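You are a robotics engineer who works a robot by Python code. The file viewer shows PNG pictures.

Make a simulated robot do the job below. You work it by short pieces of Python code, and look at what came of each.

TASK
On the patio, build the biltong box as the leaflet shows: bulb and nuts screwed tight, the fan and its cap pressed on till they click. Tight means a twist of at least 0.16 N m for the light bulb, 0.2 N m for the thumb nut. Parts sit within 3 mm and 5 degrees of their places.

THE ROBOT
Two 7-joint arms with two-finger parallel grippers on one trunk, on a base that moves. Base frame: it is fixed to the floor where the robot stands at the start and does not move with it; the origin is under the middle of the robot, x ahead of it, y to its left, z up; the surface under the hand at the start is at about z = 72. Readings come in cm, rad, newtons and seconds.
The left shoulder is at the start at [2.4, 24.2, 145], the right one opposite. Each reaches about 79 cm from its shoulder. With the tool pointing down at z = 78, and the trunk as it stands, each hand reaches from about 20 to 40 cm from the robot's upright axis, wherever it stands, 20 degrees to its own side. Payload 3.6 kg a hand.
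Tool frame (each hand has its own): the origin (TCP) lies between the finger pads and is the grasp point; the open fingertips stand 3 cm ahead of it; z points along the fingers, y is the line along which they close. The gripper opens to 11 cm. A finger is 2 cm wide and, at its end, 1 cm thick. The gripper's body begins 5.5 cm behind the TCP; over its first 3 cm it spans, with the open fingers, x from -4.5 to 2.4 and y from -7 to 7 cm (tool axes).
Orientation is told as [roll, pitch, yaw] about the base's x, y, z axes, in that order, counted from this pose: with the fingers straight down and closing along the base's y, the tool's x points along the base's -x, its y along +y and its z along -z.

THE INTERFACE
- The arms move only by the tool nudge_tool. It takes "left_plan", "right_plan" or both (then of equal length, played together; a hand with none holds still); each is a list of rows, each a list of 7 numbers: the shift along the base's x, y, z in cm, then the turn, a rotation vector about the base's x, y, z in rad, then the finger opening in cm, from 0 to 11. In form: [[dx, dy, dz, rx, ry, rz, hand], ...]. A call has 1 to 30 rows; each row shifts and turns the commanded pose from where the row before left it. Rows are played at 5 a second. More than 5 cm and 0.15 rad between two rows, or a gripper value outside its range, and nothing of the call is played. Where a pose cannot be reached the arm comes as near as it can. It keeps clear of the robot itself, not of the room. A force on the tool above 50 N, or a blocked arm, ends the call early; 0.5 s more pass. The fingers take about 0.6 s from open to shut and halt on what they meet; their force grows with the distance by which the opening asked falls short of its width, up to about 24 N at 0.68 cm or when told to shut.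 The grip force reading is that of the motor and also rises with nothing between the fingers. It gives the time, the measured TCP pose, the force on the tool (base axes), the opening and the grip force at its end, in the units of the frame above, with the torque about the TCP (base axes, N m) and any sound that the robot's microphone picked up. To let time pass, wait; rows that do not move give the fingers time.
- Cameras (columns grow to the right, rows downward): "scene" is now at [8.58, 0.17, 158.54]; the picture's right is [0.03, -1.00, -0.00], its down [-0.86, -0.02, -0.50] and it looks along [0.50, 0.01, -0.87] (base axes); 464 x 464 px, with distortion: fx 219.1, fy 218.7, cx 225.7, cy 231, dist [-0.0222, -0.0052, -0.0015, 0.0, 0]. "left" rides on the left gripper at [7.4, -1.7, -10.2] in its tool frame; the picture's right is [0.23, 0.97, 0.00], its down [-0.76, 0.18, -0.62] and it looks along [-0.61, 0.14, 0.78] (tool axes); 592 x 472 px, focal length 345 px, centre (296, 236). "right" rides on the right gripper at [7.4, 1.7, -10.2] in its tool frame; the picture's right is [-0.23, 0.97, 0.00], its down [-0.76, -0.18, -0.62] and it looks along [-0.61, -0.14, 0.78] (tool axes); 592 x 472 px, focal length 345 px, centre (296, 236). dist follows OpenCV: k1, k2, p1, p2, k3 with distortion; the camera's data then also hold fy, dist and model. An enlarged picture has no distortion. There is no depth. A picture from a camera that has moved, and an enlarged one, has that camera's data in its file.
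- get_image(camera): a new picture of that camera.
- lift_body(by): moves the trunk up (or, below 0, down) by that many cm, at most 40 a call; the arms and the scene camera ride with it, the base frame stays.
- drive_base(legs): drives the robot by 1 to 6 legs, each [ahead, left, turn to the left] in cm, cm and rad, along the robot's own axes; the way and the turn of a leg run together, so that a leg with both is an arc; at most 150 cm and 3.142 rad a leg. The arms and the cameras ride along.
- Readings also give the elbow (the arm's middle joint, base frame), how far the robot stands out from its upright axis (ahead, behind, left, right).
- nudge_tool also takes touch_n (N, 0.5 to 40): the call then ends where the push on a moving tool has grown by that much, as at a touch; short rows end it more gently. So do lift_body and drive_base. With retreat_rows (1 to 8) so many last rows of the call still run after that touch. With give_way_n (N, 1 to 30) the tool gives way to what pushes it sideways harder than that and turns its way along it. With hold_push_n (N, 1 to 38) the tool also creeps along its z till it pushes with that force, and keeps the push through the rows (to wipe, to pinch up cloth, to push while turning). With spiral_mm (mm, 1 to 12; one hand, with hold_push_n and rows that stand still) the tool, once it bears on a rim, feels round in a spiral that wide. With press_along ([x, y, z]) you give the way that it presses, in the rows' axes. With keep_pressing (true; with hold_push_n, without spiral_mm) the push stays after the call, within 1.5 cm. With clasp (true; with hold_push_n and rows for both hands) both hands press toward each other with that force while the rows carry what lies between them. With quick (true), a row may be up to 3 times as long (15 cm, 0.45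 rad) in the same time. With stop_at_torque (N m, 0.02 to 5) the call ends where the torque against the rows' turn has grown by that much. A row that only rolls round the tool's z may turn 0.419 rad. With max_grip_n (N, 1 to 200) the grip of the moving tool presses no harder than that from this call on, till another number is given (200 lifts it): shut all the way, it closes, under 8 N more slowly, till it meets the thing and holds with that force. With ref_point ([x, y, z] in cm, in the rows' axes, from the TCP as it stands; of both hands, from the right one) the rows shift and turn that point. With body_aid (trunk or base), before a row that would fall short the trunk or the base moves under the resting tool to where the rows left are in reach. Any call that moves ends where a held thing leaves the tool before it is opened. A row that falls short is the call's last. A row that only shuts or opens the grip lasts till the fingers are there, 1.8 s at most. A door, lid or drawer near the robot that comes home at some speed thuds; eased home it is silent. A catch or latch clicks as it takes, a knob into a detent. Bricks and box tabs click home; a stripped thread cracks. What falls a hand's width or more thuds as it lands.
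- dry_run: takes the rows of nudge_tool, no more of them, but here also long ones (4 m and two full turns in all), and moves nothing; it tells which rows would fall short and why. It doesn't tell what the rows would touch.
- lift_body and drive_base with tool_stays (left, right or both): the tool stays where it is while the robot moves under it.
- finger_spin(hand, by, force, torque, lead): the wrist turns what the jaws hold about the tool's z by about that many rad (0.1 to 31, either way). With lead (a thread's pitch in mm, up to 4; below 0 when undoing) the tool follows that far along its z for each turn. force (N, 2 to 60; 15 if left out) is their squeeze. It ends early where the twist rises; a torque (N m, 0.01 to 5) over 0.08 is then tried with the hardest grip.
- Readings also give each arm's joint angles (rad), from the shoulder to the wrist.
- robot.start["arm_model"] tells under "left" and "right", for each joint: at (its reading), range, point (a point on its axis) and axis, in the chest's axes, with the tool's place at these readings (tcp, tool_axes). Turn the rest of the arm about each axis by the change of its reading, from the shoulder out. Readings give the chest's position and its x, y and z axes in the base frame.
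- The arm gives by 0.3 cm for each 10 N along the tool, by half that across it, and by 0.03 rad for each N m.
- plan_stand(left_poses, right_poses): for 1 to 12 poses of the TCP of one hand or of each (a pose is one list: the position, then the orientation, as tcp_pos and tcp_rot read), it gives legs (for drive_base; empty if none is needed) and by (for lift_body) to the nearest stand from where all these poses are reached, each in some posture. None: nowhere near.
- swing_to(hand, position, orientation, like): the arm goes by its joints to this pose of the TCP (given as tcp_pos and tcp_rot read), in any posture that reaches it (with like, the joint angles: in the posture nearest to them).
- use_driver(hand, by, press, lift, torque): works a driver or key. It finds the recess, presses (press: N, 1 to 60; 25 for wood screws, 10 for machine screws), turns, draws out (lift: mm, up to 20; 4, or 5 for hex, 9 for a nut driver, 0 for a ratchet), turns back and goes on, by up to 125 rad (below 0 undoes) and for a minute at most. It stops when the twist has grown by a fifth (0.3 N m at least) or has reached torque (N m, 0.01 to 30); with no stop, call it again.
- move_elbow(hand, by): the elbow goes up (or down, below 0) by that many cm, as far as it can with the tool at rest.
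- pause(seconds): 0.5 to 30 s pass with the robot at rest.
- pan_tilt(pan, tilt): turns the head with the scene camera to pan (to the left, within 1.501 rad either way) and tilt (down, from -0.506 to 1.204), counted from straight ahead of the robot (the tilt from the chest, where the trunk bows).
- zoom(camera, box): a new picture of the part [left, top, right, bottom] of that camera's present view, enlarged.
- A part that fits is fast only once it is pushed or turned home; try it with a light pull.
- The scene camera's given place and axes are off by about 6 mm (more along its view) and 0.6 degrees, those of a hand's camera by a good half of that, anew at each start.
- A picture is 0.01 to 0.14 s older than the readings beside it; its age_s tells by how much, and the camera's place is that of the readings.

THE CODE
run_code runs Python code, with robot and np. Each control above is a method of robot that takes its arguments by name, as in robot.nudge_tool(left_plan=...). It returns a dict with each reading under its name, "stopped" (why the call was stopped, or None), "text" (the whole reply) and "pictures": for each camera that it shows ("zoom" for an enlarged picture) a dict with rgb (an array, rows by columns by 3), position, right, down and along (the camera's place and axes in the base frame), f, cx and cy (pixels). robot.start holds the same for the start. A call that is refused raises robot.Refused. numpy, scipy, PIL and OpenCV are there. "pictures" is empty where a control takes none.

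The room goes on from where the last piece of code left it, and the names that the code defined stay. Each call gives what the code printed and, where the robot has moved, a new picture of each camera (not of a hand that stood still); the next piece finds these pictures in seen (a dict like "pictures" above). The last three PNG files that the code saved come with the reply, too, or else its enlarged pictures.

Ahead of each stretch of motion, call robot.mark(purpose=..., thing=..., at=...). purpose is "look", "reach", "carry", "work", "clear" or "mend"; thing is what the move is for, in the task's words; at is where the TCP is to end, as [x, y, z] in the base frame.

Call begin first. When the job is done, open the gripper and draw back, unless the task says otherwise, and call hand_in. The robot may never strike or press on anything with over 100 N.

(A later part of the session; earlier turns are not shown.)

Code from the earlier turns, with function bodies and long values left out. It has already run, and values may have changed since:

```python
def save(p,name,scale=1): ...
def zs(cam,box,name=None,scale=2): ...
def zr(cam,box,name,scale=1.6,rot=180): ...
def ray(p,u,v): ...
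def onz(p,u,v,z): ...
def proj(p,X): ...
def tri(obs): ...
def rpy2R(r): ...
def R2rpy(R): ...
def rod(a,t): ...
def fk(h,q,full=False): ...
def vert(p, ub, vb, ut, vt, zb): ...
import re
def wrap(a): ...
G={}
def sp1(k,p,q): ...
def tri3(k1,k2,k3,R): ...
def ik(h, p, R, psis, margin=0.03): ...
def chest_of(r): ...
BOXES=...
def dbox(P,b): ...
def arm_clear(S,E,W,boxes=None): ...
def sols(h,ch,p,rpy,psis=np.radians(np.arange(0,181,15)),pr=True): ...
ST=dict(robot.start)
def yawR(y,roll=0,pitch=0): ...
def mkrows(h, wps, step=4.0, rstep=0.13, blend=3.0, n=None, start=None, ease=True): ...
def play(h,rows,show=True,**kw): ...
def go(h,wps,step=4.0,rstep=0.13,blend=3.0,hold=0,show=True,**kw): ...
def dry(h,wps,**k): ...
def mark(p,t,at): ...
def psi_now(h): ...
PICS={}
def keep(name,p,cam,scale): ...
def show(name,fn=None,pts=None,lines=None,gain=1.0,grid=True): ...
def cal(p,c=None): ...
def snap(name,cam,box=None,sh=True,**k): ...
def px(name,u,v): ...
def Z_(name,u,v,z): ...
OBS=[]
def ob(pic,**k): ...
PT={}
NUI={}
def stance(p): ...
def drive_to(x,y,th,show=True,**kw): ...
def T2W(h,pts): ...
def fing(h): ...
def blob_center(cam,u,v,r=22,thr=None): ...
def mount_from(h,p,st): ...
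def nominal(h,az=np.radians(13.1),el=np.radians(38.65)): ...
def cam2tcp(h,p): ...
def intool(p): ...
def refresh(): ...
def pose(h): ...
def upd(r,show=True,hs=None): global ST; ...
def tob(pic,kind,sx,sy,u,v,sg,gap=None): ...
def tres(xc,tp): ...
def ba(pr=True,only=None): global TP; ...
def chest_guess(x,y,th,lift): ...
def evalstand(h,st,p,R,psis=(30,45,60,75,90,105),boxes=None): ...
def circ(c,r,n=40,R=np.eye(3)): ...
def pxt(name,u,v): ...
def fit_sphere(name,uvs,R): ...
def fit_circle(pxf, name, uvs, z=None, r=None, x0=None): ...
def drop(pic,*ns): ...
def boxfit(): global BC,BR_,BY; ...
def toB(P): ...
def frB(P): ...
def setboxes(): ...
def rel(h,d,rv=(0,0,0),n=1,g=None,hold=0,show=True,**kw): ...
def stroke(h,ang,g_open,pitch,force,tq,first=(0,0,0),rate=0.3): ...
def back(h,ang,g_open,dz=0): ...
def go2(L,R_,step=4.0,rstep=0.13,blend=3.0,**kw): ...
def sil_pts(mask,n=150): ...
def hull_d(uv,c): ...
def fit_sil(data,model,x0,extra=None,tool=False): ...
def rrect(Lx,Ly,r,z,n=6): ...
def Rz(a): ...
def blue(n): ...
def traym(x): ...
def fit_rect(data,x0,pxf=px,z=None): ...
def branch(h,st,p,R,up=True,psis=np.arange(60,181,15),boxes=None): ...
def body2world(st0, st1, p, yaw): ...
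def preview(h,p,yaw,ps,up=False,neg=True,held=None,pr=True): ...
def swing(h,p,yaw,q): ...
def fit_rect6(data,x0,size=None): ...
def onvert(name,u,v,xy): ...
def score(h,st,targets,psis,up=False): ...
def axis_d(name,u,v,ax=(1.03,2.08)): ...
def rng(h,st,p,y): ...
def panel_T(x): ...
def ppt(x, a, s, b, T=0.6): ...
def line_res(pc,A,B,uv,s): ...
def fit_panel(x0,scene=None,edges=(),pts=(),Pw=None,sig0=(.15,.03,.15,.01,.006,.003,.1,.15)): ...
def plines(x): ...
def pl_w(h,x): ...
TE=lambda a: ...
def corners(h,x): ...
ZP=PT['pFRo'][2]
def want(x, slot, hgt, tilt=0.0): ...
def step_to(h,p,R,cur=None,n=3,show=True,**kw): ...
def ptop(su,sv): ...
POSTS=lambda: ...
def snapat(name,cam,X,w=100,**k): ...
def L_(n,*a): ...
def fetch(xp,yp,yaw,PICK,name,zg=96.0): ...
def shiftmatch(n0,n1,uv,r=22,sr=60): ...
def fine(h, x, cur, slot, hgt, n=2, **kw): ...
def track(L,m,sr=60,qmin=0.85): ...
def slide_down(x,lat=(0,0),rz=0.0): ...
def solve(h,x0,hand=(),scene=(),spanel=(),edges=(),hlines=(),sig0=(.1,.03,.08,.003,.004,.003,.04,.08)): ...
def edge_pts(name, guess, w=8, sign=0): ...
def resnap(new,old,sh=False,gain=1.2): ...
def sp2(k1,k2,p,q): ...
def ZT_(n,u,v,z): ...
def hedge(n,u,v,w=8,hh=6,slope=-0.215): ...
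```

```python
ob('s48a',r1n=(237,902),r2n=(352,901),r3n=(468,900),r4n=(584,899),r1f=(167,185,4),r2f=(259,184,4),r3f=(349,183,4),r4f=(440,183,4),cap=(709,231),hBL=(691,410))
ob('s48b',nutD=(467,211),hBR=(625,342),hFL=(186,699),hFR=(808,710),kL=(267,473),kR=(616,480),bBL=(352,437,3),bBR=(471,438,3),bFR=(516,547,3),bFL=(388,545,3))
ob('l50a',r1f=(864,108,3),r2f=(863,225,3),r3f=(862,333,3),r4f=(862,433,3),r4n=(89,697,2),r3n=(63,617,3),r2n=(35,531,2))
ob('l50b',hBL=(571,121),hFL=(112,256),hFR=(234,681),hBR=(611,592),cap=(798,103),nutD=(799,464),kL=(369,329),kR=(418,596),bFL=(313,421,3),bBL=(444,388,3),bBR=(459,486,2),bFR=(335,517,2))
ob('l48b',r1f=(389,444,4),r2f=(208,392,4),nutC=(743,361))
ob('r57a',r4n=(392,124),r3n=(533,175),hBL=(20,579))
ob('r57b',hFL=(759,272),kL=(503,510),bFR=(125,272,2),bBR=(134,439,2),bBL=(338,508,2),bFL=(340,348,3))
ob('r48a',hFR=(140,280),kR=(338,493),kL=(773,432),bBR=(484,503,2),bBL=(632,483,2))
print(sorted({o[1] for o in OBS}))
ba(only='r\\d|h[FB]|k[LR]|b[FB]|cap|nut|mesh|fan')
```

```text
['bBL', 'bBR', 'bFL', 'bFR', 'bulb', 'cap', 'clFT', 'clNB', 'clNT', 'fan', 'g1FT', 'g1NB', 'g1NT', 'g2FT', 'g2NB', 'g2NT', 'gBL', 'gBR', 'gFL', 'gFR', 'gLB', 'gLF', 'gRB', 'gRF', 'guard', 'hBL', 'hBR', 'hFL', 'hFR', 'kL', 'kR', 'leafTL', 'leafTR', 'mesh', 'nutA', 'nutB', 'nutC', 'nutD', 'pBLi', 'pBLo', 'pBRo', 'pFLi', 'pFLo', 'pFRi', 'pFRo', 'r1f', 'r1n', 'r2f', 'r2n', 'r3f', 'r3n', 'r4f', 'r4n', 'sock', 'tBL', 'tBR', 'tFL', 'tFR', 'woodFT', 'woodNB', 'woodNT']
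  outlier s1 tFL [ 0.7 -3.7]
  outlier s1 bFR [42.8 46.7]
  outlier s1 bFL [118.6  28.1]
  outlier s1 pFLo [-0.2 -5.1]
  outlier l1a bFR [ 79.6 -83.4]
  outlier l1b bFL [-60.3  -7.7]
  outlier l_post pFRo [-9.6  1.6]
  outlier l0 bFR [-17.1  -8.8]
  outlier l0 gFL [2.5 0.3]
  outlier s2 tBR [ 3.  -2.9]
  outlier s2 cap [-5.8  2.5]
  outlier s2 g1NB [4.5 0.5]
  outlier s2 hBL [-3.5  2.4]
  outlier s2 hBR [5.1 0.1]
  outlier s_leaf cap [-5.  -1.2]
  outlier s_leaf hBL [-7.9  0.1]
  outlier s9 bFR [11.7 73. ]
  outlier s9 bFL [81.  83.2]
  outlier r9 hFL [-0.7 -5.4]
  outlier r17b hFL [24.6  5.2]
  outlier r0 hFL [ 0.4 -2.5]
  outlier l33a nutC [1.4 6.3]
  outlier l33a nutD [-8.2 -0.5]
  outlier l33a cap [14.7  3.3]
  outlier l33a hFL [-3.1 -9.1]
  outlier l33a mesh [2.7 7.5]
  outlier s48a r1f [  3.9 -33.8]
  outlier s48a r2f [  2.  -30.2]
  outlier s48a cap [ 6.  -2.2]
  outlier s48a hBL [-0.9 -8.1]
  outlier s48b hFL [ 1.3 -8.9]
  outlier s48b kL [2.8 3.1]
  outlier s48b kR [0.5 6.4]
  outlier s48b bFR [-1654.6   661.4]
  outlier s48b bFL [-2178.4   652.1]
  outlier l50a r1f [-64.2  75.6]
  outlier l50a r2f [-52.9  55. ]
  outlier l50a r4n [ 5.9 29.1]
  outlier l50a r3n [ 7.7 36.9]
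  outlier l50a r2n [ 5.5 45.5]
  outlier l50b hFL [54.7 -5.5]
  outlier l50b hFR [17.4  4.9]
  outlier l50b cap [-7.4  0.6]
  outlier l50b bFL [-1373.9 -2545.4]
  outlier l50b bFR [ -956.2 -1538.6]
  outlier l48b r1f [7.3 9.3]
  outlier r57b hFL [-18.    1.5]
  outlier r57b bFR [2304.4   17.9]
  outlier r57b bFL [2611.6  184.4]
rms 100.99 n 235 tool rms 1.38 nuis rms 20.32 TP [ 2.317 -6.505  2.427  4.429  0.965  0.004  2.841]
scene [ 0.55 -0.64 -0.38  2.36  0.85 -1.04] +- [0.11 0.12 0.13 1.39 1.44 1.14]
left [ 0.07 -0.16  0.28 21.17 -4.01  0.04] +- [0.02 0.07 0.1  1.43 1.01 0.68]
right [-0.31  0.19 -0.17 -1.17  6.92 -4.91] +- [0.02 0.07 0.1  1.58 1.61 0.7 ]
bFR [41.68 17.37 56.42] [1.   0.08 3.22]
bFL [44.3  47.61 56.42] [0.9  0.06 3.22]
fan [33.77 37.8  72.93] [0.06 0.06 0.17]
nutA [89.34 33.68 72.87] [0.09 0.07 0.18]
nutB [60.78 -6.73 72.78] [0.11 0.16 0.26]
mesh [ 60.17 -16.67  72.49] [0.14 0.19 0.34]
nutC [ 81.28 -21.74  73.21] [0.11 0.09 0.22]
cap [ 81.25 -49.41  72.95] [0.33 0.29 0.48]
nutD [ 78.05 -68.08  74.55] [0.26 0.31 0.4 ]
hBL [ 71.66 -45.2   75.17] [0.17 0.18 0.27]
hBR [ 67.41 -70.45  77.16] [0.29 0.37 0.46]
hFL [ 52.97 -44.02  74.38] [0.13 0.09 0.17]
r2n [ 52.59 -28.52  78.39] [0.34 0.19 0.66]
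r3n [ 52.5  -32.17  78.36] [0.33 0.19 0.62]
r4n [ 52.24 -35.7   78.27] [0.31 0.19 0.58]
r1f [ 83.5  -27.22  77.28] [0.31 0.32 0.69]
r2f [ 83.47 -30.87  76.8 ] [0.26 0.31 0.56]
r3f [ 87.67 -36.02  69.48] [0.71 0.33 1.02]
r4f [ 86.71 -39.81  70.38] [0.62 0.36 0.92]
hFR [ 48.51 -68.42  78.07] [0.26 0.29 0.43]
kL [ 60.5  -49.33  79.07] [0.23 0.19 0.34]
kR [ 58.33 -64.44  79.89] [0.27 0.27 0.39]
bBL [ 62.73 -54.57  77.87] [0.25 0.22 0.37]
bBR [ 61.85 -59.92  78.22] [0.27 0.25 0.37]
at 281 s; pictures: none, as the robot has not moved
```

```python
new=('s48b','l50b','r57b','r48a')
OBS[:]=[(o[0],'q'+o[1][1:])+o[2:] if (o[0] in new and o[1] in('bFL','bFR','bBL','bBR')) else o for o in OBS]
for n in list(PT):
    if n in('bFL','bFR','bBL','bBR') or re.match('r\\d|h[FB]|k[LR]',n): del PT[n]
NUI.clear()
ba(pr=False)
ba(only='r\\d|h[FB]|k[LR]|q[FB]|cap|nut|mesh|fan|t[FB]')
```

```text
rms 0.47 n 235 tool rms 0.28 nuis rms 0.36 TP [ 2.293 -6.371  2.526  4.605  0.979  0.057  2.967]
scene [ 0.13  0.01  0.02 11.77  5.42 -0.49] +- [0.08 0.1  0.11 1.08 1.08 0.93]
left [ 0.02 -0.38  0.19  9.3  -2.03 -1.67] +- [0.02 0.06 0.09 1.01 0.83 0.55]
right [-0.21  0.01 -0.28 -8.2  -1.75 -1.88] +- [0.02 0.06 0.09 1.29 1.07 0.58]
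tFL [ 42.25  45.91 100.88] [0.05 0.05 0.1 ]
tBL [ 60.98  45.15 100.88] [0.07 0.05 0.1 ]
tBR [ 59.9   18.4  100.88] [0.05 0.04 0.1 ]
tFR [ 41.19  19.17 100.88] [0.04 0.03 0.1 ]
fan [34.04 37.77 73.59] [0.05 0.05 0.15]
nutA [89.24 33.61 73.4 ] [0.09 0.06 0.15]
nutB [60.88 -6.7  73.35] [0.11 0.16 0.24]
mesh [ 60.48 -16.81  72.82] [0.1  0.15 0.28]
nutC [ 81.47 -21.77  73.44] [0.09 0.08 0.19]
cap [ 81.21 -49.97  73.62] [0.13 0.13 0.22]
nutD [ 79.56 -69.62  73.37] [0.14 0.2  0.25]
hBL [ 72.64 -46.46  74.37] [0.1  0.09 0.17]
hBR [ 70.01 -73.16  74.35] [0.13 0.21 0.25]
hFL [ 53.96 -44.58  74.33] [0.07 0.06 0.13]
r2n [ 55.8  -30.53  74.34] [0.09 0.08 0.22]
r3n [ 55.58 -34.16  74.25] [0.1  0.07 0.23]
r4n [ 55.34 -37.76  74.21] [0.09 0.07 0.2 ]
r1f [ 84.88 -29.05  74.16] [0.19 0.17 0.39]
r2f [ 84.65 -32.71  74.11] [0.17 0.18 0.36]
r3f [ 84.3  -36.24  74.24] [0.25 0.22 0.48]
r4f [ 84.06 -39.87  74.2 ] [0.25 0.24 0.47]
hFR [ 51.25 -71.23  74.39] [0.09 0.12 0.18]
kL [ 62.77 -50.91  76.87] [0.09 0.09 0.16]
kR [ 61.16 -66.83  76.89] [0.1  0.12 0.17]
qBL [ 65.11 -56.35  75.62] [0.12 0.11 0.2 ]
qBR [ 64.49 -61.95  75.72] [0.11 0.12 0.18]
qFR [ 58.84 -61.28  75.87] [0.11 0.15 0.23]
qFL [ 59.42 -55.66  75.76] [0.15 0.17 0.29]
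at 281 s; pictures: none, as the robot has not moved
```

```python
for k in ('FR','FL','BR','BL'): BOXES.pop(k,None)
BOXES['box']=([39.5,16.5,72],[62.7,47.7,101]); BOXES['rack']=([64,-9,72],[90,7.5,77])
def feas(h,st,p,y,psis=np.radians(np.arange(40,131,10)),mc=3.0):
    c,Rc=chest_guess(*st); R=yawR(y) if np.isscalar(y) else y; p=np.array(p,float); S=c+Rc@G[h]['S']; W=p-19*R[:,2]
    o=[]
    for ps,q,E in ik(h,Rc.T@(p-c),Rc.T@R,psis,0.12):
        if q[5]<0 and q[1]<np.pi/2:
            cl=arm_clear(S,c+Rc@E,W)
            o.append((round(np.degrees(ps)),cl[0],q))
    return np.linalg.norm(S-W),o
res=[]
import itertools,time
t0=time.time()
for h,ths,sgn in (('right',(0.7,0.85,1.0,1.15),1),('left',(-0.7,-0.85,-1.0,-1.15),-1)):
  for y0,th,lift in itertools.product((-15,-8,0,7,14),ths,(-15,-25,-32)):
    st=(10,y0,th,lift)
    T=[([69.7,-38.8,76.1],-0.075),([70.5,-28,76.1],-0.075),([66,-30,104],0.3*sgn),(frB([5.4,0,100]),BY+sgn*np.pi/2),(frB([-5.4,0,105]),BY+sgn*np.pi/2)]
    c,Rc=chest_guess(*st); S=c+Rc@G[h]['S']
    ds=[np.linalg.norm(np.array(p)+[0,0,19]-S) for p,_ in T]
    if max(ds)>57: continue
    F=[feas(h,st,p,y,psis=np.radians([50,65,80,95,110])) for p,y in T]
    n=[[a for a,cl,q in o if cl>3] for d,o in F]
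    if min(map(len,n))>0: res.append((max(ds),h,st,np.round(ds),n))
for r_ in sorted(res,key=lambda a:a[0])[:30]: print(r_[1:])
print(time.time()-t0)
```

```text
('right', (10, 0, 0.7, -25), array([52., 49., 39., 53., 49.]), [[80, 95, 110], [95, 110], [65], [50, 65, 80, 95, 110], [65, 80, 95, 110]])
('right', (10, -8, 1.0, -15), array([55., 52., 36., 55., 51.]), [[65, 80, 95, 110], [80, 95, 110], [50, 65], [50, 65, 80, 95, 110], [50, 65, 80, 95, 110]])
('right', (10, -8, 1.15, -15), array([56., 53., 37., 52., 48.]), [[80, 95, 110], [80, 95, 110], [50], [50, 65, 80, 95, 110], [50, 65, 80, 95, 110]])
1.8340389728546143
at 281 s; pictures: none, as the robot has not moved
```

```python
def pathcheck(h,st,wps,n=3):
    for i in range(len(wps)-1):
        for f in np.linspace(0,1,n,endpoint=False).tolist()+([1.0] if i==len(wps)-2 else []):
            p=np.array(wps[i][0])*(1-f)+np.array(wps[i+1][0])*f; y=wps[i][1]*(1-f)+wps[i+1][1]*f
            d,o=feas(h,st,p,y,psis=np.radians(np.arange(20,141,10)))
            ok=[a for a in o if a[1]>2]
            print(np.round(p),round(y,2),'d %.0f'%d,'all',(o[0][0],o[-1][0]) if o else None,'clear',(ok[0][0],ok[-1][0]) if ok else None,np.round(ok[len(ok)//2][2],1) if ok else '', [a[1] for a in o if a[0] in(70,80,90)])
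for st in [(10,-4,0.85,-22),(8,-4,0.8,-22),(9,-4,0.8,-16)]:
    print(st, np.round(chest_guess(*st)[0]+chest_guess(*st)[1]@G['right']['S']))
    pathcheck('right',st,[([70.5,-28,76.1],-0.075),([72,-26,98],0),([70,-5,105],0.6),(frB([0,0,106]),BY+np.pi/2),(frB([-5.4,0,100]),BY+np.pi/2)],n=2)
print(ST['text'])
```

```text
(10, -4, 0.85, -22) [ 32. -15. 123.]
[ 70. -28.  76.] -0.07 d 49 all (20, 130) clear (80, 130) [-0.7  1.3  0.1  1.4  1.7 -1.   1. ] [0.9, 3.1, 5.2]
[ 71. -27.  87.] -0.04 d 44 all (20, 90) clear (60, 90) [-0.8  1.   0.7  1.7  1.7 -1.6  1.2] [6.2, 8.8, 11.2]
[ 72. -26.  98.] 0.0 d 42 all (50, 70) clear (50, 70) [-0.6  1.   1.   1.8  2.  -2.3  1.5] [10.9]
[ 71. -16. 102.] 0.3 d 39 all (60, 80) clear (60, 80) [-0.5  1.3  0.8  1.9  2.1 -2.2  1.5] [11.2, 14.5]
[ 70.  -5. 105.] 0.6 d 39 all (60, 90) clear (60, 90) [ 1.   1.5 -0.8  1.9  2.2 -2.1  1.4] [13.1, 15.8, 17.7]
[ 61.  14. 106.] 1.07 d 41 all (60, 120) clear (60, 120) [ 1.7  0.9 -1.6  1.9  2.2 -1.9  1.3] [13.2, 15.5, 17.3]
[ 51.  32. 106.] 1.53 d 51 all (60, 140) clear (60, 140) [ 1.8  0.3 -1.7  1.3  2.3 -1.8  0.9] [13.4, 15.5, 17.2]
[ 48.  32. 103.] 1.53 d 50 all (50, 140) clear (50, 140) [ 1.7  0.3 -1.7  1.4  2.2 -1.8  1. ] [11.7, 14.1, 15.5]
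[ 46.  32. 100.] 1.53 d 50 all (50, 140) clear (50, 140) [ 1.7  0.2 -1.7  1.4  2.1 -1.7  1. ] [9.8, 11.9, 12.5]
(8, -4, 0.8, -22) [ 30. -16. 123.]
[ 70. -28.  76.] -0.07 d 51 all (20, 130) clear (80, 130) [-0.2  1.3 -0.3  1.3  1.8 -1.   0.9] [0.7, 2.7, 4.7]
[ 71. -27.  87.] -0.04 d 46 all (20, 100) clear (60, 100) [-0.6  1.1  0.5  1.6  1.7 -1.6  1.1] [6.1, 8.6, 10.9]
[ 72. -26.  98.] 0.0 d 44 all (50, 80) clear (50, 80) [-0.6  1.2  0.9  1.7  2.  -2.1  1.3] [11.1, 13.8]
[ 71. -16. 102.] 0.3 d 42 all (50, 80) clear (50, 80) [-0.1  1.3  0.4  1.8  2.1 -2.2  1.4] [11.2, 14.4]
[ 70.  -5. 105.] 0.6 d 42 all (60, 100) clear (60, 100) [ 1.3  1.4 -1.1  1.8  2.2 -2.1  1.3] [12.9, 15.6, 17.7]
[ 61.  14. 106.] 1.07 d 43 all (60, 120) clear (60, 120) [ 1.7  0.9 -1.6  1.7  2.2 -1.9  1.2] [12.9, 15.3, 17.3]
[ 51.  32. 106.] 1.53 d 53 all (50, 140) clear (50, 140) [ 1.8  0.2 -1.7  1.2  2.3 -1.8  0.8] [13.4, 15.5, 17.2]
[ 48.  32. 103.] 1.53 d 52 all (50, 140) clear (50, 140) [ 1.7  0.2 -1.7  1.2  2.2 -1.8  0.9] [11.4, 13.9, 15.5]
[ 46.  32. 100.] 1.53 d 52 all (40, 140) clear (40, 140) [ 1.6  0.2 -1.6  1.3  2.1 -1.9  1. ] [9.4, 12.1, 12.5]
(9, -4, 0.8, -16) [ 30. -17. 129.]
[ 70. -28.  76.] -0.07 d 54 all (20, 140) clear (80, 140) [ 0.1  1.2 -0.7  1.1  1.7 -0.9  0.8] [1.9, 3.8, 5.5]
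[ 71. -27.  87.] -0.04 d 48 all (20, 120) clear (50, 120) [-0.5  1.2  0.2  1.5  1.7 -1.4  1.1] [7.7, 10.0, 12.1]
[ 72. -26.  98.] 0.0 d 45 all (30, 90) clear (40, 90) [-0.5  1.1  0.6  1.7  1.8 -2.   1.3] [13.7, 16.6, 17.5]
[ 71. -16. 102.] 0.3 d 42 all (50, 90) clear (50, 90) [-0.1  1.2  0.2  1.8  1.9 -2.1  1.3] [13.7, 17.3, 18.5]
[ 70.  -5. 105.] 0.6 d 42 all (50, 100) clear (50, 100) [ 0.9  1.3 -0.9  1.8  2.  -2.   1.3] [15.7, 18.9, 19.5]
[ 61.  14. 106.] 1.07 d 44 all (50, 120) clear (50, 120) [ 1.5  0.8 -1.6  1.7  2.1 -1.8  1.2] [16.3, 18.2, 18.2]
[ 51.  32. 106.] 1.53 d 54 all (30, 140) clear (30, 140) [ 1.6  0.2 -1.6  1.1  2.1 -1.8  0.8] [16.5, 18.5, 18.5]
[ 48.  32. 103.] 1.53 d 53 all (20, 140) clear (20, 140) [ 1.4  0.1 -1.4  1.2  1.9 -1.9  0.9] [14.6, 15.5, 15.5]
[ 46.  32. 100.] 1.53 d 53 all (20, 140) clear (20, 140) [ 1.4  0.1 -1.5  1.2  1.9 -1.9  0.9] [12.5, 12.5, 12.5]
clock: 281.4
left_tcp_pos: [41.69, 32.66, 97.31]
left_tcp_rot: [0.005, 0.004, -1.614]
left_wrist_force: [0.2, -0.7, -4.2]
left_ft_torque: [-0.02, 0.06, -0.03]
left_finger_gap: 0.59
left_grasp_force: 24.1
left_joint angles: [0.716, 0.876, -1.082, 1.937, 1.569, -1.855, -0.079]
left_elbow: [22.46, 54.37, 119.05]
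right_tcp_pos: [33.38, -23.33, 119.91]
right_tcp_rot: [0.002, -0.001, 0.546]
right_wrist_force: [0.2, -0.1, 1.3]
right_ft_torque: [-0.02, 0.0, 0.0]
right_finger_gap: 6.0
right_grasp_force: 0.1
right_joint angles: [1.689, 1.375, -1.513, 2.395, 2.358, -2.025, 1.14]
right_elbow: [15.64, -46.07, 136.21]
left joints allow a turn about the tool's z of: [2.793, -2.967]
trunk travel left (down, up): [-46.7, 29.6]
robot x, y, heading: [4.05, 8.18, -0.007]
stands out: [43.0, 31.5, 54.0, 60.7]
chest position: [5.5, 7.93, 135.44]
chest axes: [[0.9991, -0.0125, -0.0399], [0.0125, 0.9999, 0.0], [0.0399, -0.0005, 0.9992]]
head pan, tilt: [0.548, 0.75]
stopped in row 14 (left hand): the force on the tool changed by as much as was asked; the commanded pose now lies on the row's line, as far along as the tool got
at 281 s; pictures: none, as the robot has not moved
```

```python
p,R=pose('left')
mark('clear','clear front panel',[p[0],p[1],114])
play('left',[[0,0,0,0,0,0,2.4]]*2,show=False)
go('left',[([p[0],p[1],104],None,2.4),([p[0]-2,p[1]+2,114],-1.3,4.0)],show=False)
mark('reach','rod',[70.47,-28.0,76.1])
drive_to(10,-4,0.8)
upd(robot.lift_body(by=-10))
upd(robot.pan_tilt(pan=-0.35,tilt=0.8),False)
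```

```text
left [ 15.8   39.71 114.07] rot [-0.002 -0.001 -0.502] (read [15.95, 39.63, 113.93] ) F [0.4, 1.0, -0.1] T [-0.03, -0.03, 0.0] gap 3.96 gf 0.1 
   q [1.148, 1.082, -1.121, 2.211, 2.159, -2.135, 0.518] elbow [-12.13, 44.95, 128.99] psi [78, (34.1, 'box')]
right [ 52.91  -5.45 119.81] rot [0.002 0.    1.344] (read [52.83, -5.34, 119.96] ) F [0.0, -0.5, 0.0] T [-0.05, 0.0, 0.02] gap 6.0 gf 0.0 
   q [1.689, 1.375, -1.513, 2.395, 2.356, -2.025, 1.14] elbow [56.79, -33.88, 135.95] psi [87, (29.7, 'leaf1')]
   t 286.8 base [10.13, -3.99, 0.785] chest [10.85, -3.26, 135.43]
left [ 16.    39.7  104.02] rot [-0.     0.    -0.503] (read [16.04, 39.84, 103.89] ) F [0.0, -0.7, -0.1] T [0.01, -0.03, 0.02] gap 3.96 gf 0.1 
   q [1.361, 1.148, -1.311, 2.288, 2.129, -2.004, 0.496] elbow [-12.28, 46.62, 121.16] psi [84, (26.7, 'box')]
right [ 52.88  -5.36 109.84] rot [0.004 0.    1.343] (read [52.93, -5.36, 110.0] ) F [-0.4, -0.1, -1.2] T [0.02, -0.01, 0.01] gap 6.0 gf 0.2 
   q [1.438, 1.408, -1.166, 2.461, 2.416, -2.117, 1.22] elbow [57.8, -33.58, 124.71] psi [82, (18.8, 'leaf1')]
   t 288.6 base [10.12, -3.98, 0.784] chest [12.25, -1.91, 125.4]
at 290 s; pictures: scene, right, left
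```

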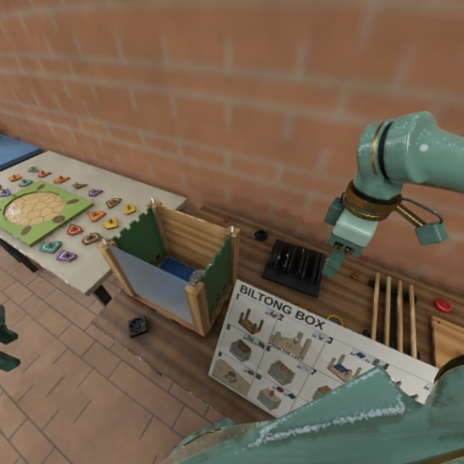

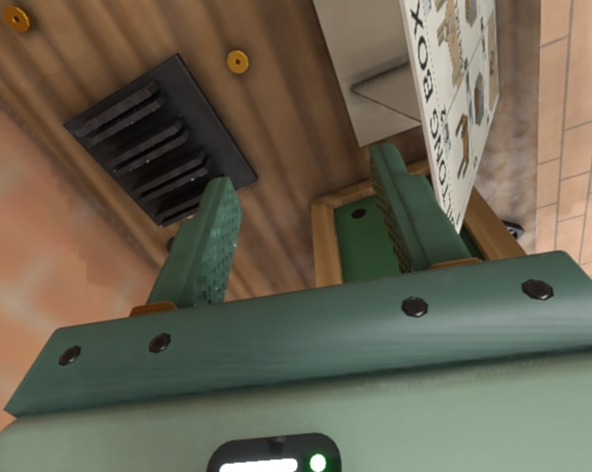

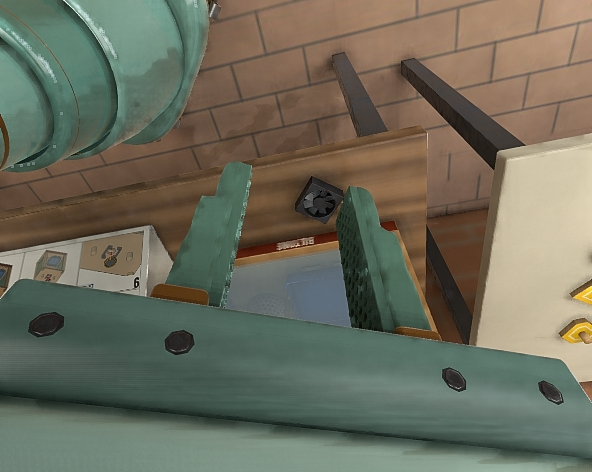

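```python
def notchlines(v,w=1.3,zt=98.6,zb=97.4):
    L=[]
    for u in (-5.4,-1.8,1.8,5.4):
        L.append(frB(np.array([[u-w/2,v,zt],[u-w/2,v,zb],[u+w/2,v,zb],[u+w/2,v,zt]])))
    return L
snapat('s58a','scene',frB([0,13.4,ZP]),75,lines=notchlines(13.1)); snapat('s58b','scene',frB([0,-13.4,ZP]),75,lines=notchlines(-13.7))
snapat('s58c','scene',[70,-33,74],110)
dry('right',[([68,-24,100],0.1,2.6),([70.47,-28,84],-0.075,2.6),([70.47,-28,76.1],-0.075,2.6)])
```

```text
18 rows: every row is in reach
at 290 s; pictures: scene, s58a.png, s58b.png, s58c.png
```

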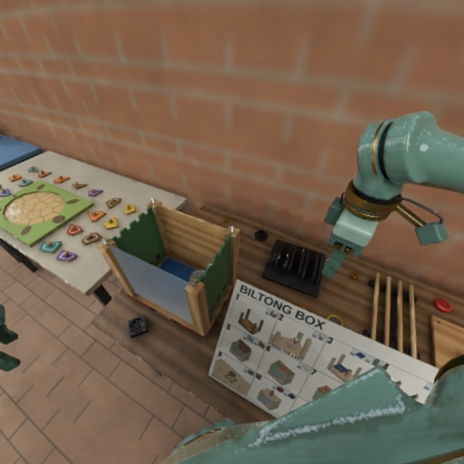

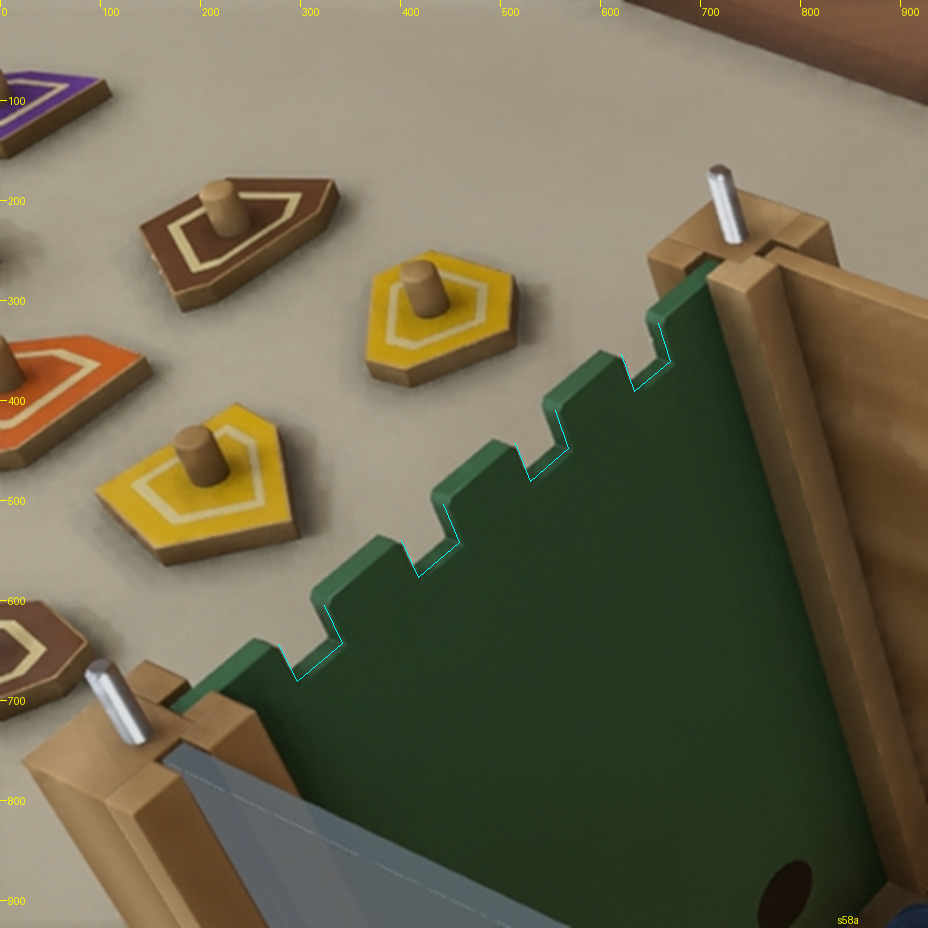

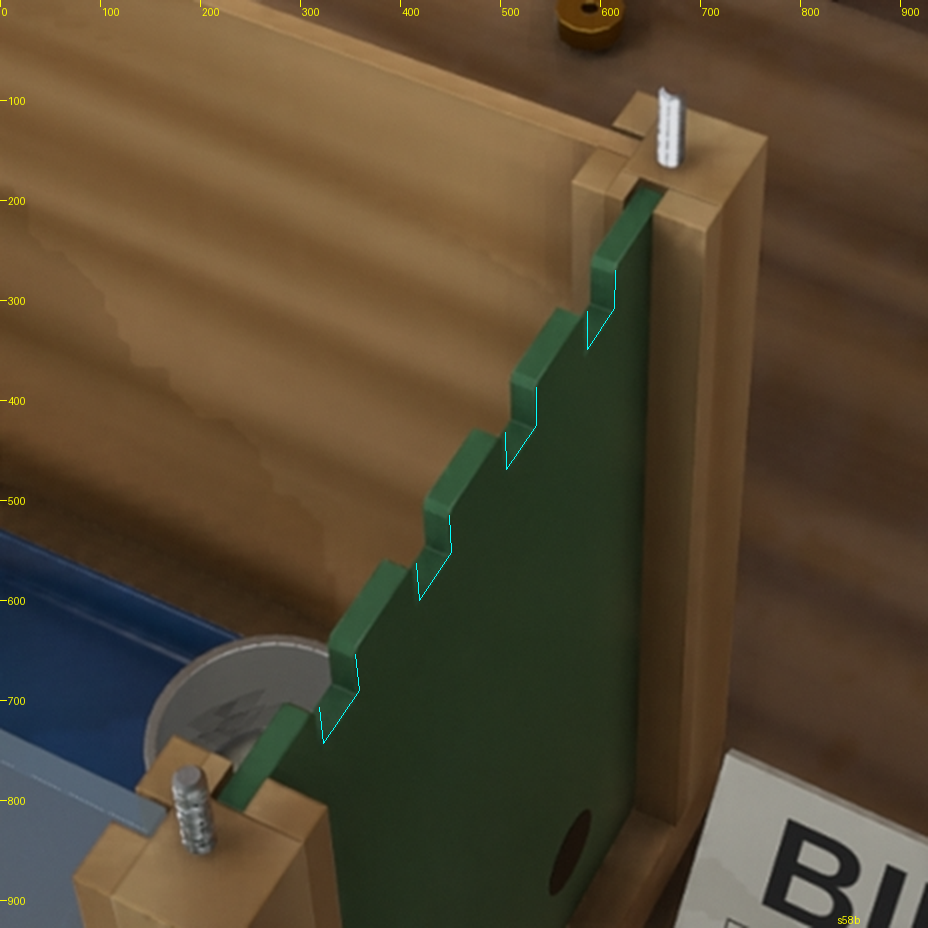

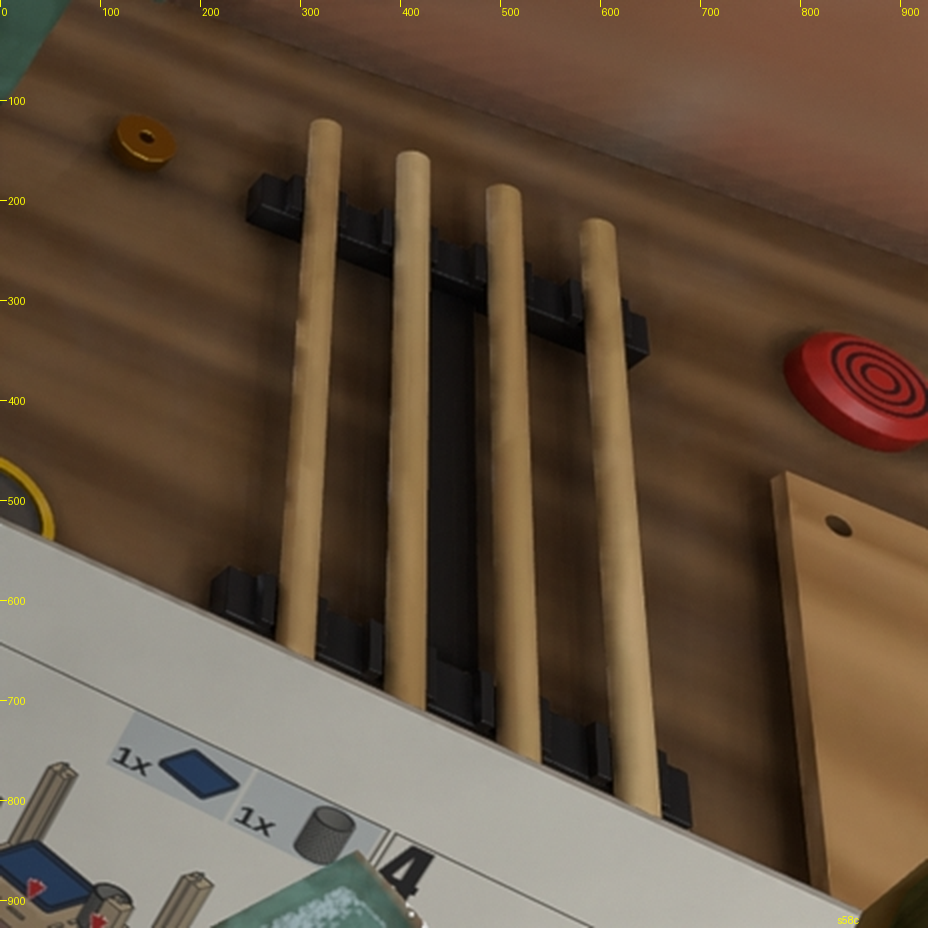

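```python
RY=-0.0754
RC=[np.array([70.47,-27.99,74.2]),np.array([70.22,-31.6,74.2]),np.array([69.96,-35.2,74.2]),np.array([69.7,-38.8,74.2])]
def rodl(c,y=RY,L=28.9,r=0.6):
    d=np.array([np.cos(y),np.sin(y),0]); n=np.array([-np.sin(y),np.cos(y),0])
    return np.array([c+a*L/2*d+b*r*n for a,b in((1,1),(1,-1),(-1,-1),(-1,1),(1,1))])
r=go('right',[([63,-14,103],0.7,3.5),([69,-25,94],0.05,2.6),(RC[0]+[0,0,12],RY,2.6)])
snap('r59','right',lines=[rodl(c) for c in RC])
```

```text
right joints allow a turn about the tool's z of: [1.92, -4.014]
right [ 70.36 -27.95  86.22] rot [-0.001 -0.002 -0.08 ] (read [70.36, -27.92, 86.2] ) F [-0.6, 0.1, 0.0] T [-0.01, 0.0, -0.02] gap 2.61 gf 0.1 
   q [0.993, 1.665, -1.656, 1.632, 1.838, -0.946, 1.075] elbow [52.75, -39.99, 124.94] psi [121, (15.9, 'leaf1')]
   t 293.9 base [10.12, -3.98, 0.784] chest [12.28, -1.89, 125.4]
at 294 s; pictures: scene, right, r59.png
```

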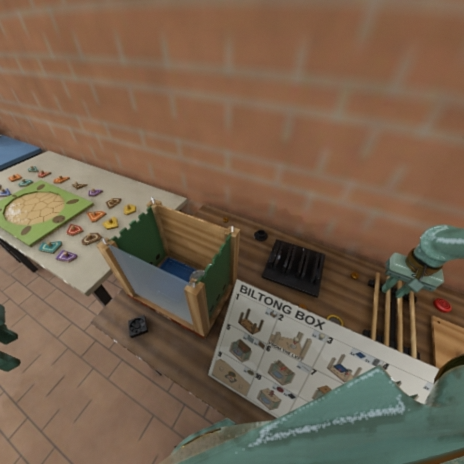

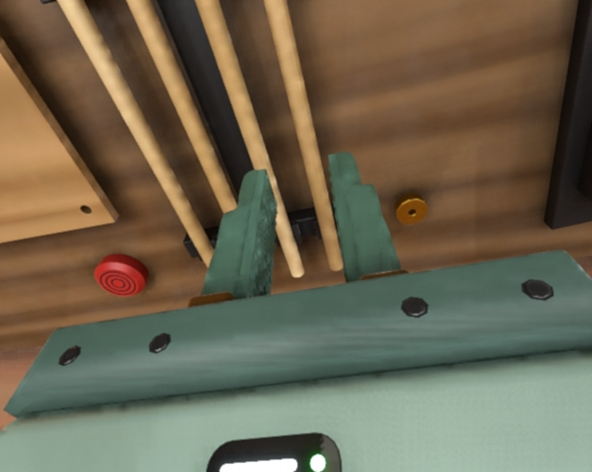

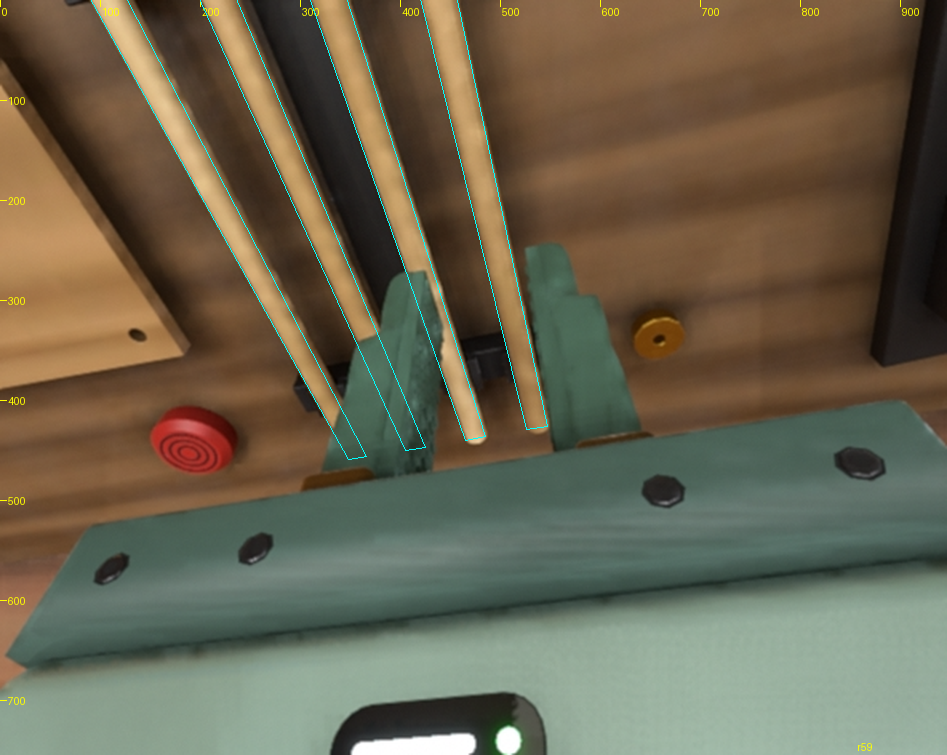

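```python
r=go('right',[(RC[0]+[0,0,5],RY,2.6),(RC[0]+[0,0,1.85],RY,2.6)],step=2.5,touch_n=6)
assert not r['stopped']
r=play('right',[[0,0,0,0,0,0,0]]*2)
pg,Rg=pose('right'); RT=Rg.T@(RC[0]-pg); print('rod centre in tool',RT)
snap('r60','right',lines=[rodl(c) for c in RC])
U=5.4
def rod_tcp(u,h): return frB([u,0,98.0+h])+[0,0,RT[2]]
dry('right',[(RC[0]+[0,0,10],RY,0),([70,-22,98],0.1,0),([68,-3,106],0.7,0),(rod_tcp(U,6)+[2,-8,0],1.35,0),(rod_tcp(U,3),BY+np.pi/2,0)])
```

```text
right joints allow a turn about the tool's z of: [2.094, -3.84]
right [ 70.33 -27.94  75.94] rot [ 0.001 -0.003 -0.072] (read [70.44, -27.94, 76.02] ) F [0.9, 0.0, -0.2] T [-0.01, 0.02, 0.01] gap 2.61 gf 0.0 
   q [0.913, 1.396, -1.838, 1.33, 1.894, -0.649, 0.89] elbow [56.36, -35.13, 118.95] psi [133, (12.1, 'leaf1')]
   t 298.4 base [10.12, -3.98, 0.784] chest [12.2, -1.85, 125.52]
right joints allow a turn about the tool's z of: [2.094, -3.84]
right [ 70.28 -27.97  75.98] rot [ 0.001 -0.003 -0.072] (read [70.39, -27.97, 76.06] ) F [-0.8, 0.2, -0.3] T [0.02, -0.04, -0.05] gap 1.05 gf 24.0 
   q [0.913, 1.398, -1.838, 1.332, 1.894, -0.651, 0.892] elbow [56.36, -35.13, 118.95] psi [133, (12.1, 'leaf1')]
   t 299.4 base [10.12, -3.98, 0.784] chest [12.18, -1.86, 125.53]
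rod centre in tool [-0.189 -0.01   1.78 ]
22 rows: every row is in reach
at 299 s; pictures: scene, right, r60.png
```

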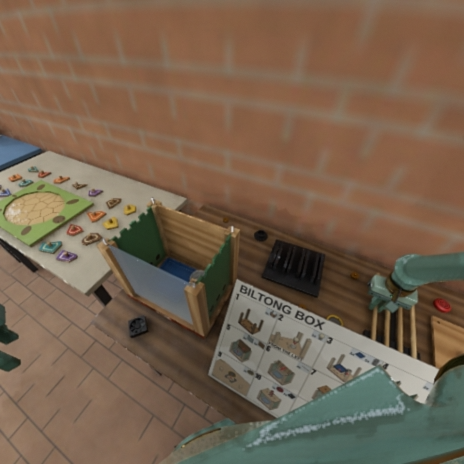

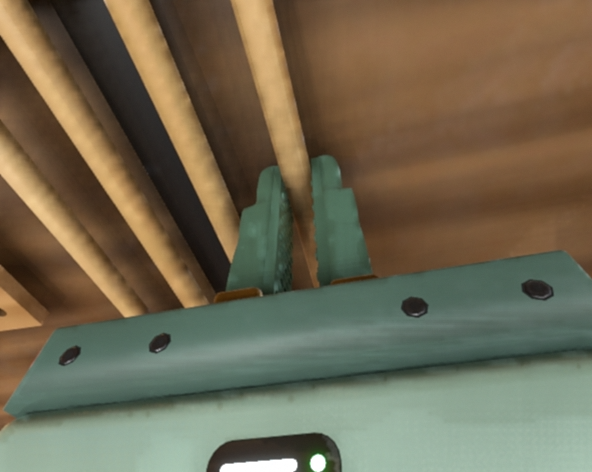

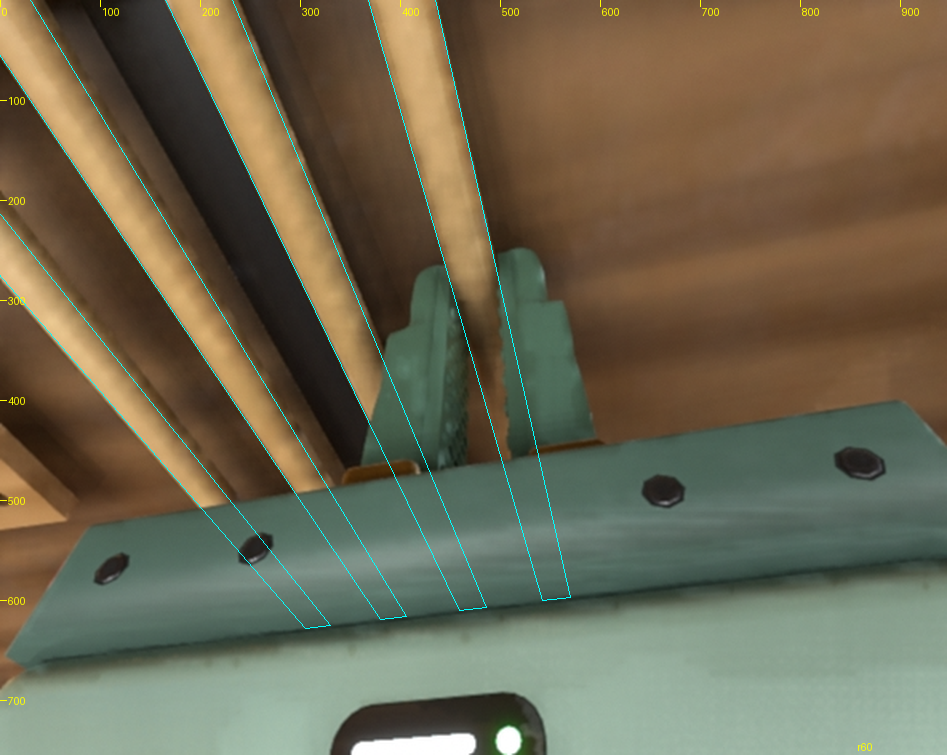

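```python
def rod_tcp(u,h): 
    R=yawR(BY+np.pi/2); return frB([u,0,97.95+h])-R@RT
def rod_carry(i,U,h=1.4):
    mark('carry','rod',rod_tcp(U,0))
    return go('right',[(RC[i]+[0,0,8],RY,0),([70,RC[i][1]+7,97],0.1,0),([67,-3,106],0.7,0),(rod_tcp(U,6.5)+[2,-7,0],1.4,0),(rod_tcp(U,4.5),BY+np.pi/2,0),(rod_tcp(U,h),BY+np.pi/2,0)])
def rod_now():
    p,R=pose('right'); return [p+R@(RT+[a*14.45,0,0]) for a in (1,-1)]
def rod_look(n,U):
    E=rod_now(); print('ends',np.round(toB(np.array(E)),2).tolist())
    for s,v in (('a',13.4),('b',-13.4)):
        e=E[1] if v>0 else E[0]; d=(E[1]-E[0])/28.9; nrm=np.cross(d,[0,0,1])
        ring=np.array([e+0.55*(np.cos(t)*nrm+np.sin(t)*np.array([0,0,1])) for t in np.linspace(0,2*np.pi,20)])
        snapat(n+s,'scene',frB([U,v,ZP]),45,lines=[ring]+notchlines(v-0.3))
r=rod_carry(0,5.4); rod_look('s61',5.4)
```

```text
right joints allow a turn about the tool's z of: [2.443, -3.665]
right [ 56.66  31.69 101.21] rot [-0.001 -0.     1.533] (read [56.66, 31.84, 101.26] ) F [-0.4, 0.1, 0.3] T [0.02, -0.05, 0.01] gap 1.05 gf 23.9 
   q [1.452, 0.14, -1.307, 0.958, 1.923, -2.0, 0.693] elbow [53.86, 2.95, 119.23] psi [74, (13.6, 'box')]
   t 304.9 base [10.12, -3.98, 0.784] chest [12.32, -1.92, 125.29]
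ends [[5.63, -14.51, 99.43], [5.56, 14.39, 99.43]]
at 305 s; pictures: scene, right, s61a.png, s61b.png
```

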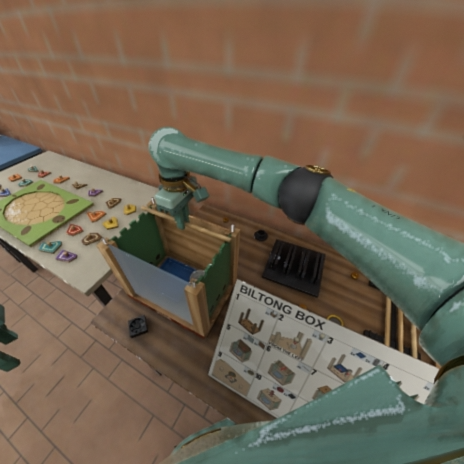

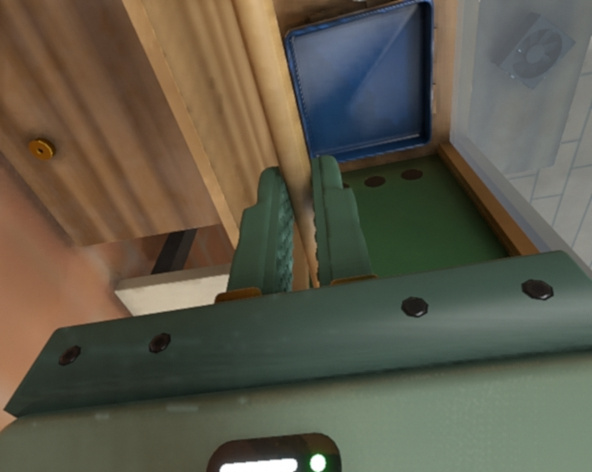

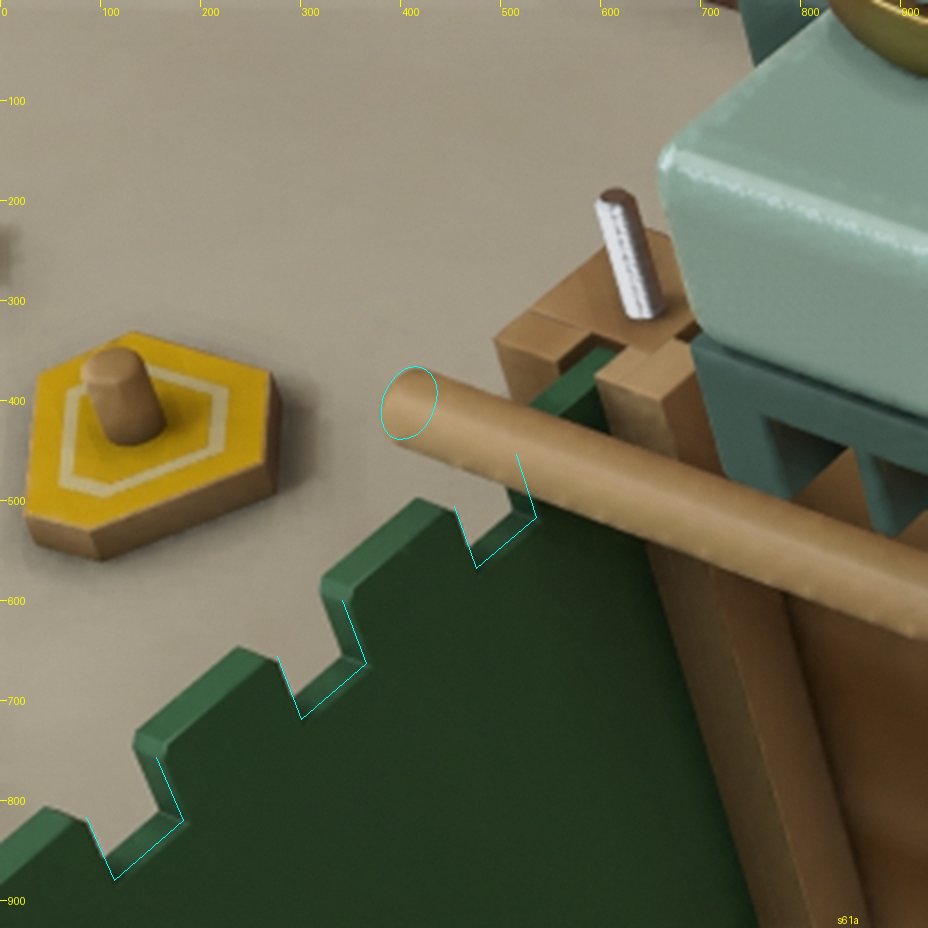

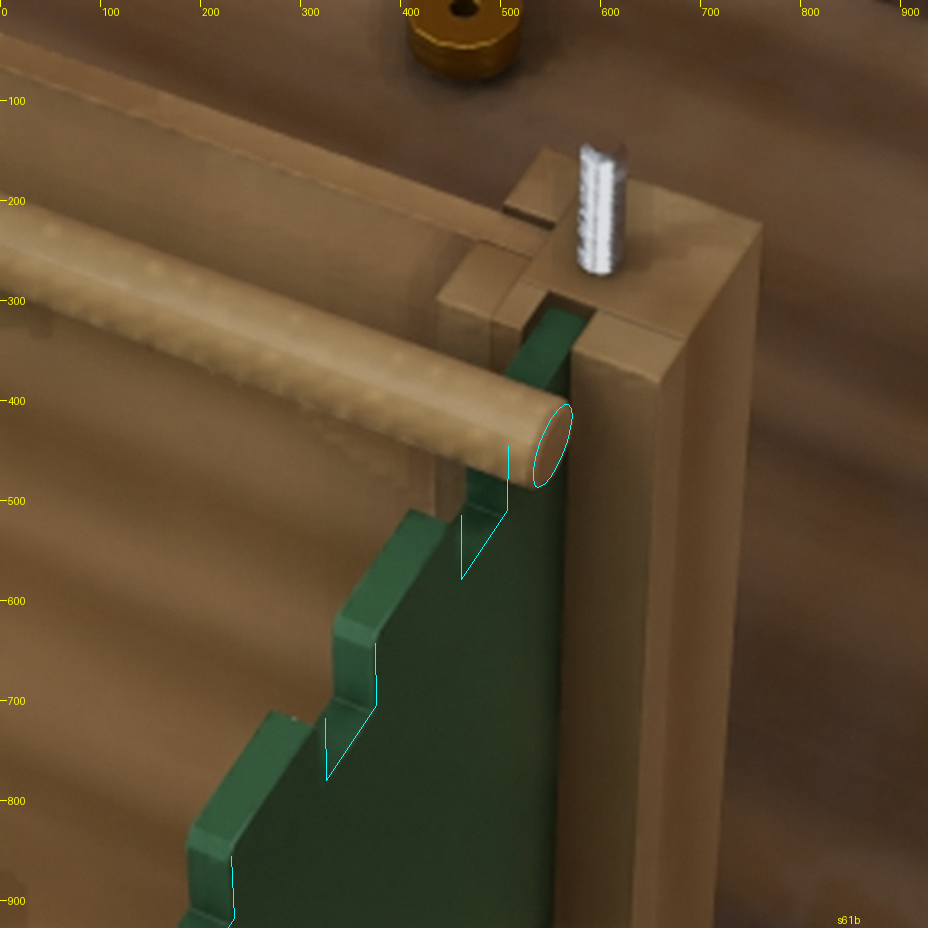

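```python
def rod_down(U,k=0.9):
    E=toB(np.array(rod_now())); m=E.mean(0); d=BR_@np.array([U-m[0],-m[1],0])*k; dy=(E[1][0]-E[0][0])/28.9*0.5
    dz=m[2]-97.95; print('corr',np.round(d,2),round(dy,4),round(dz,2))
    return play('right',[[d[0]/2,d[1]/2,-0.15,0,0,dy/2,0]]*2+[[0,0,-(dz-0.5)/3,0,0,0,0]]*3+[[0,0,-0.15,0,0,0,0]]*4,touch_n=2.5)
r=rod_down(5.4); rod_look('s62',5.4)
```

```text
corr [-0.17  0.06  0.  ] -0.0013 1.48
STOPPED: stopped in row 9 (right hand): the force on the tool changed by as much as was asked; the commanded pose now lies on the row's line, as far along as the tool got
right joints allow a turn about the tool's z of: [2.443, -3.665] | stopped in row 9 (right hand): the force on the tool changed by as much as was asked; the commanded pose now lies on the row's line, as far along as the tool got
right [56.64 31.6  99.7 ] rot [-0.002 -0.002  1.53 ] (read [56.52, 31.85, 99.85] ) F [-1.9, 0.2, 1.1] T [0.05, 0.0, -0.04] gap 1.05 gf 24.1 
   q [1.426, 0.136, -1.309, 0.949, 1.887, -1.965, 0.67] elbow [53.53, 2.75, 118.23] psi [74, (12.1, 'box')]
   t 307.2 base [10.12, -3.98, 0.784] chest [12.3, -1.93, 125.29]
ends [[5.58, -14.59, 97.89], [5.6, 14.31, 97.94]]
at 307 s; pictures: scene, right, s62a.png, s62b.png
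```

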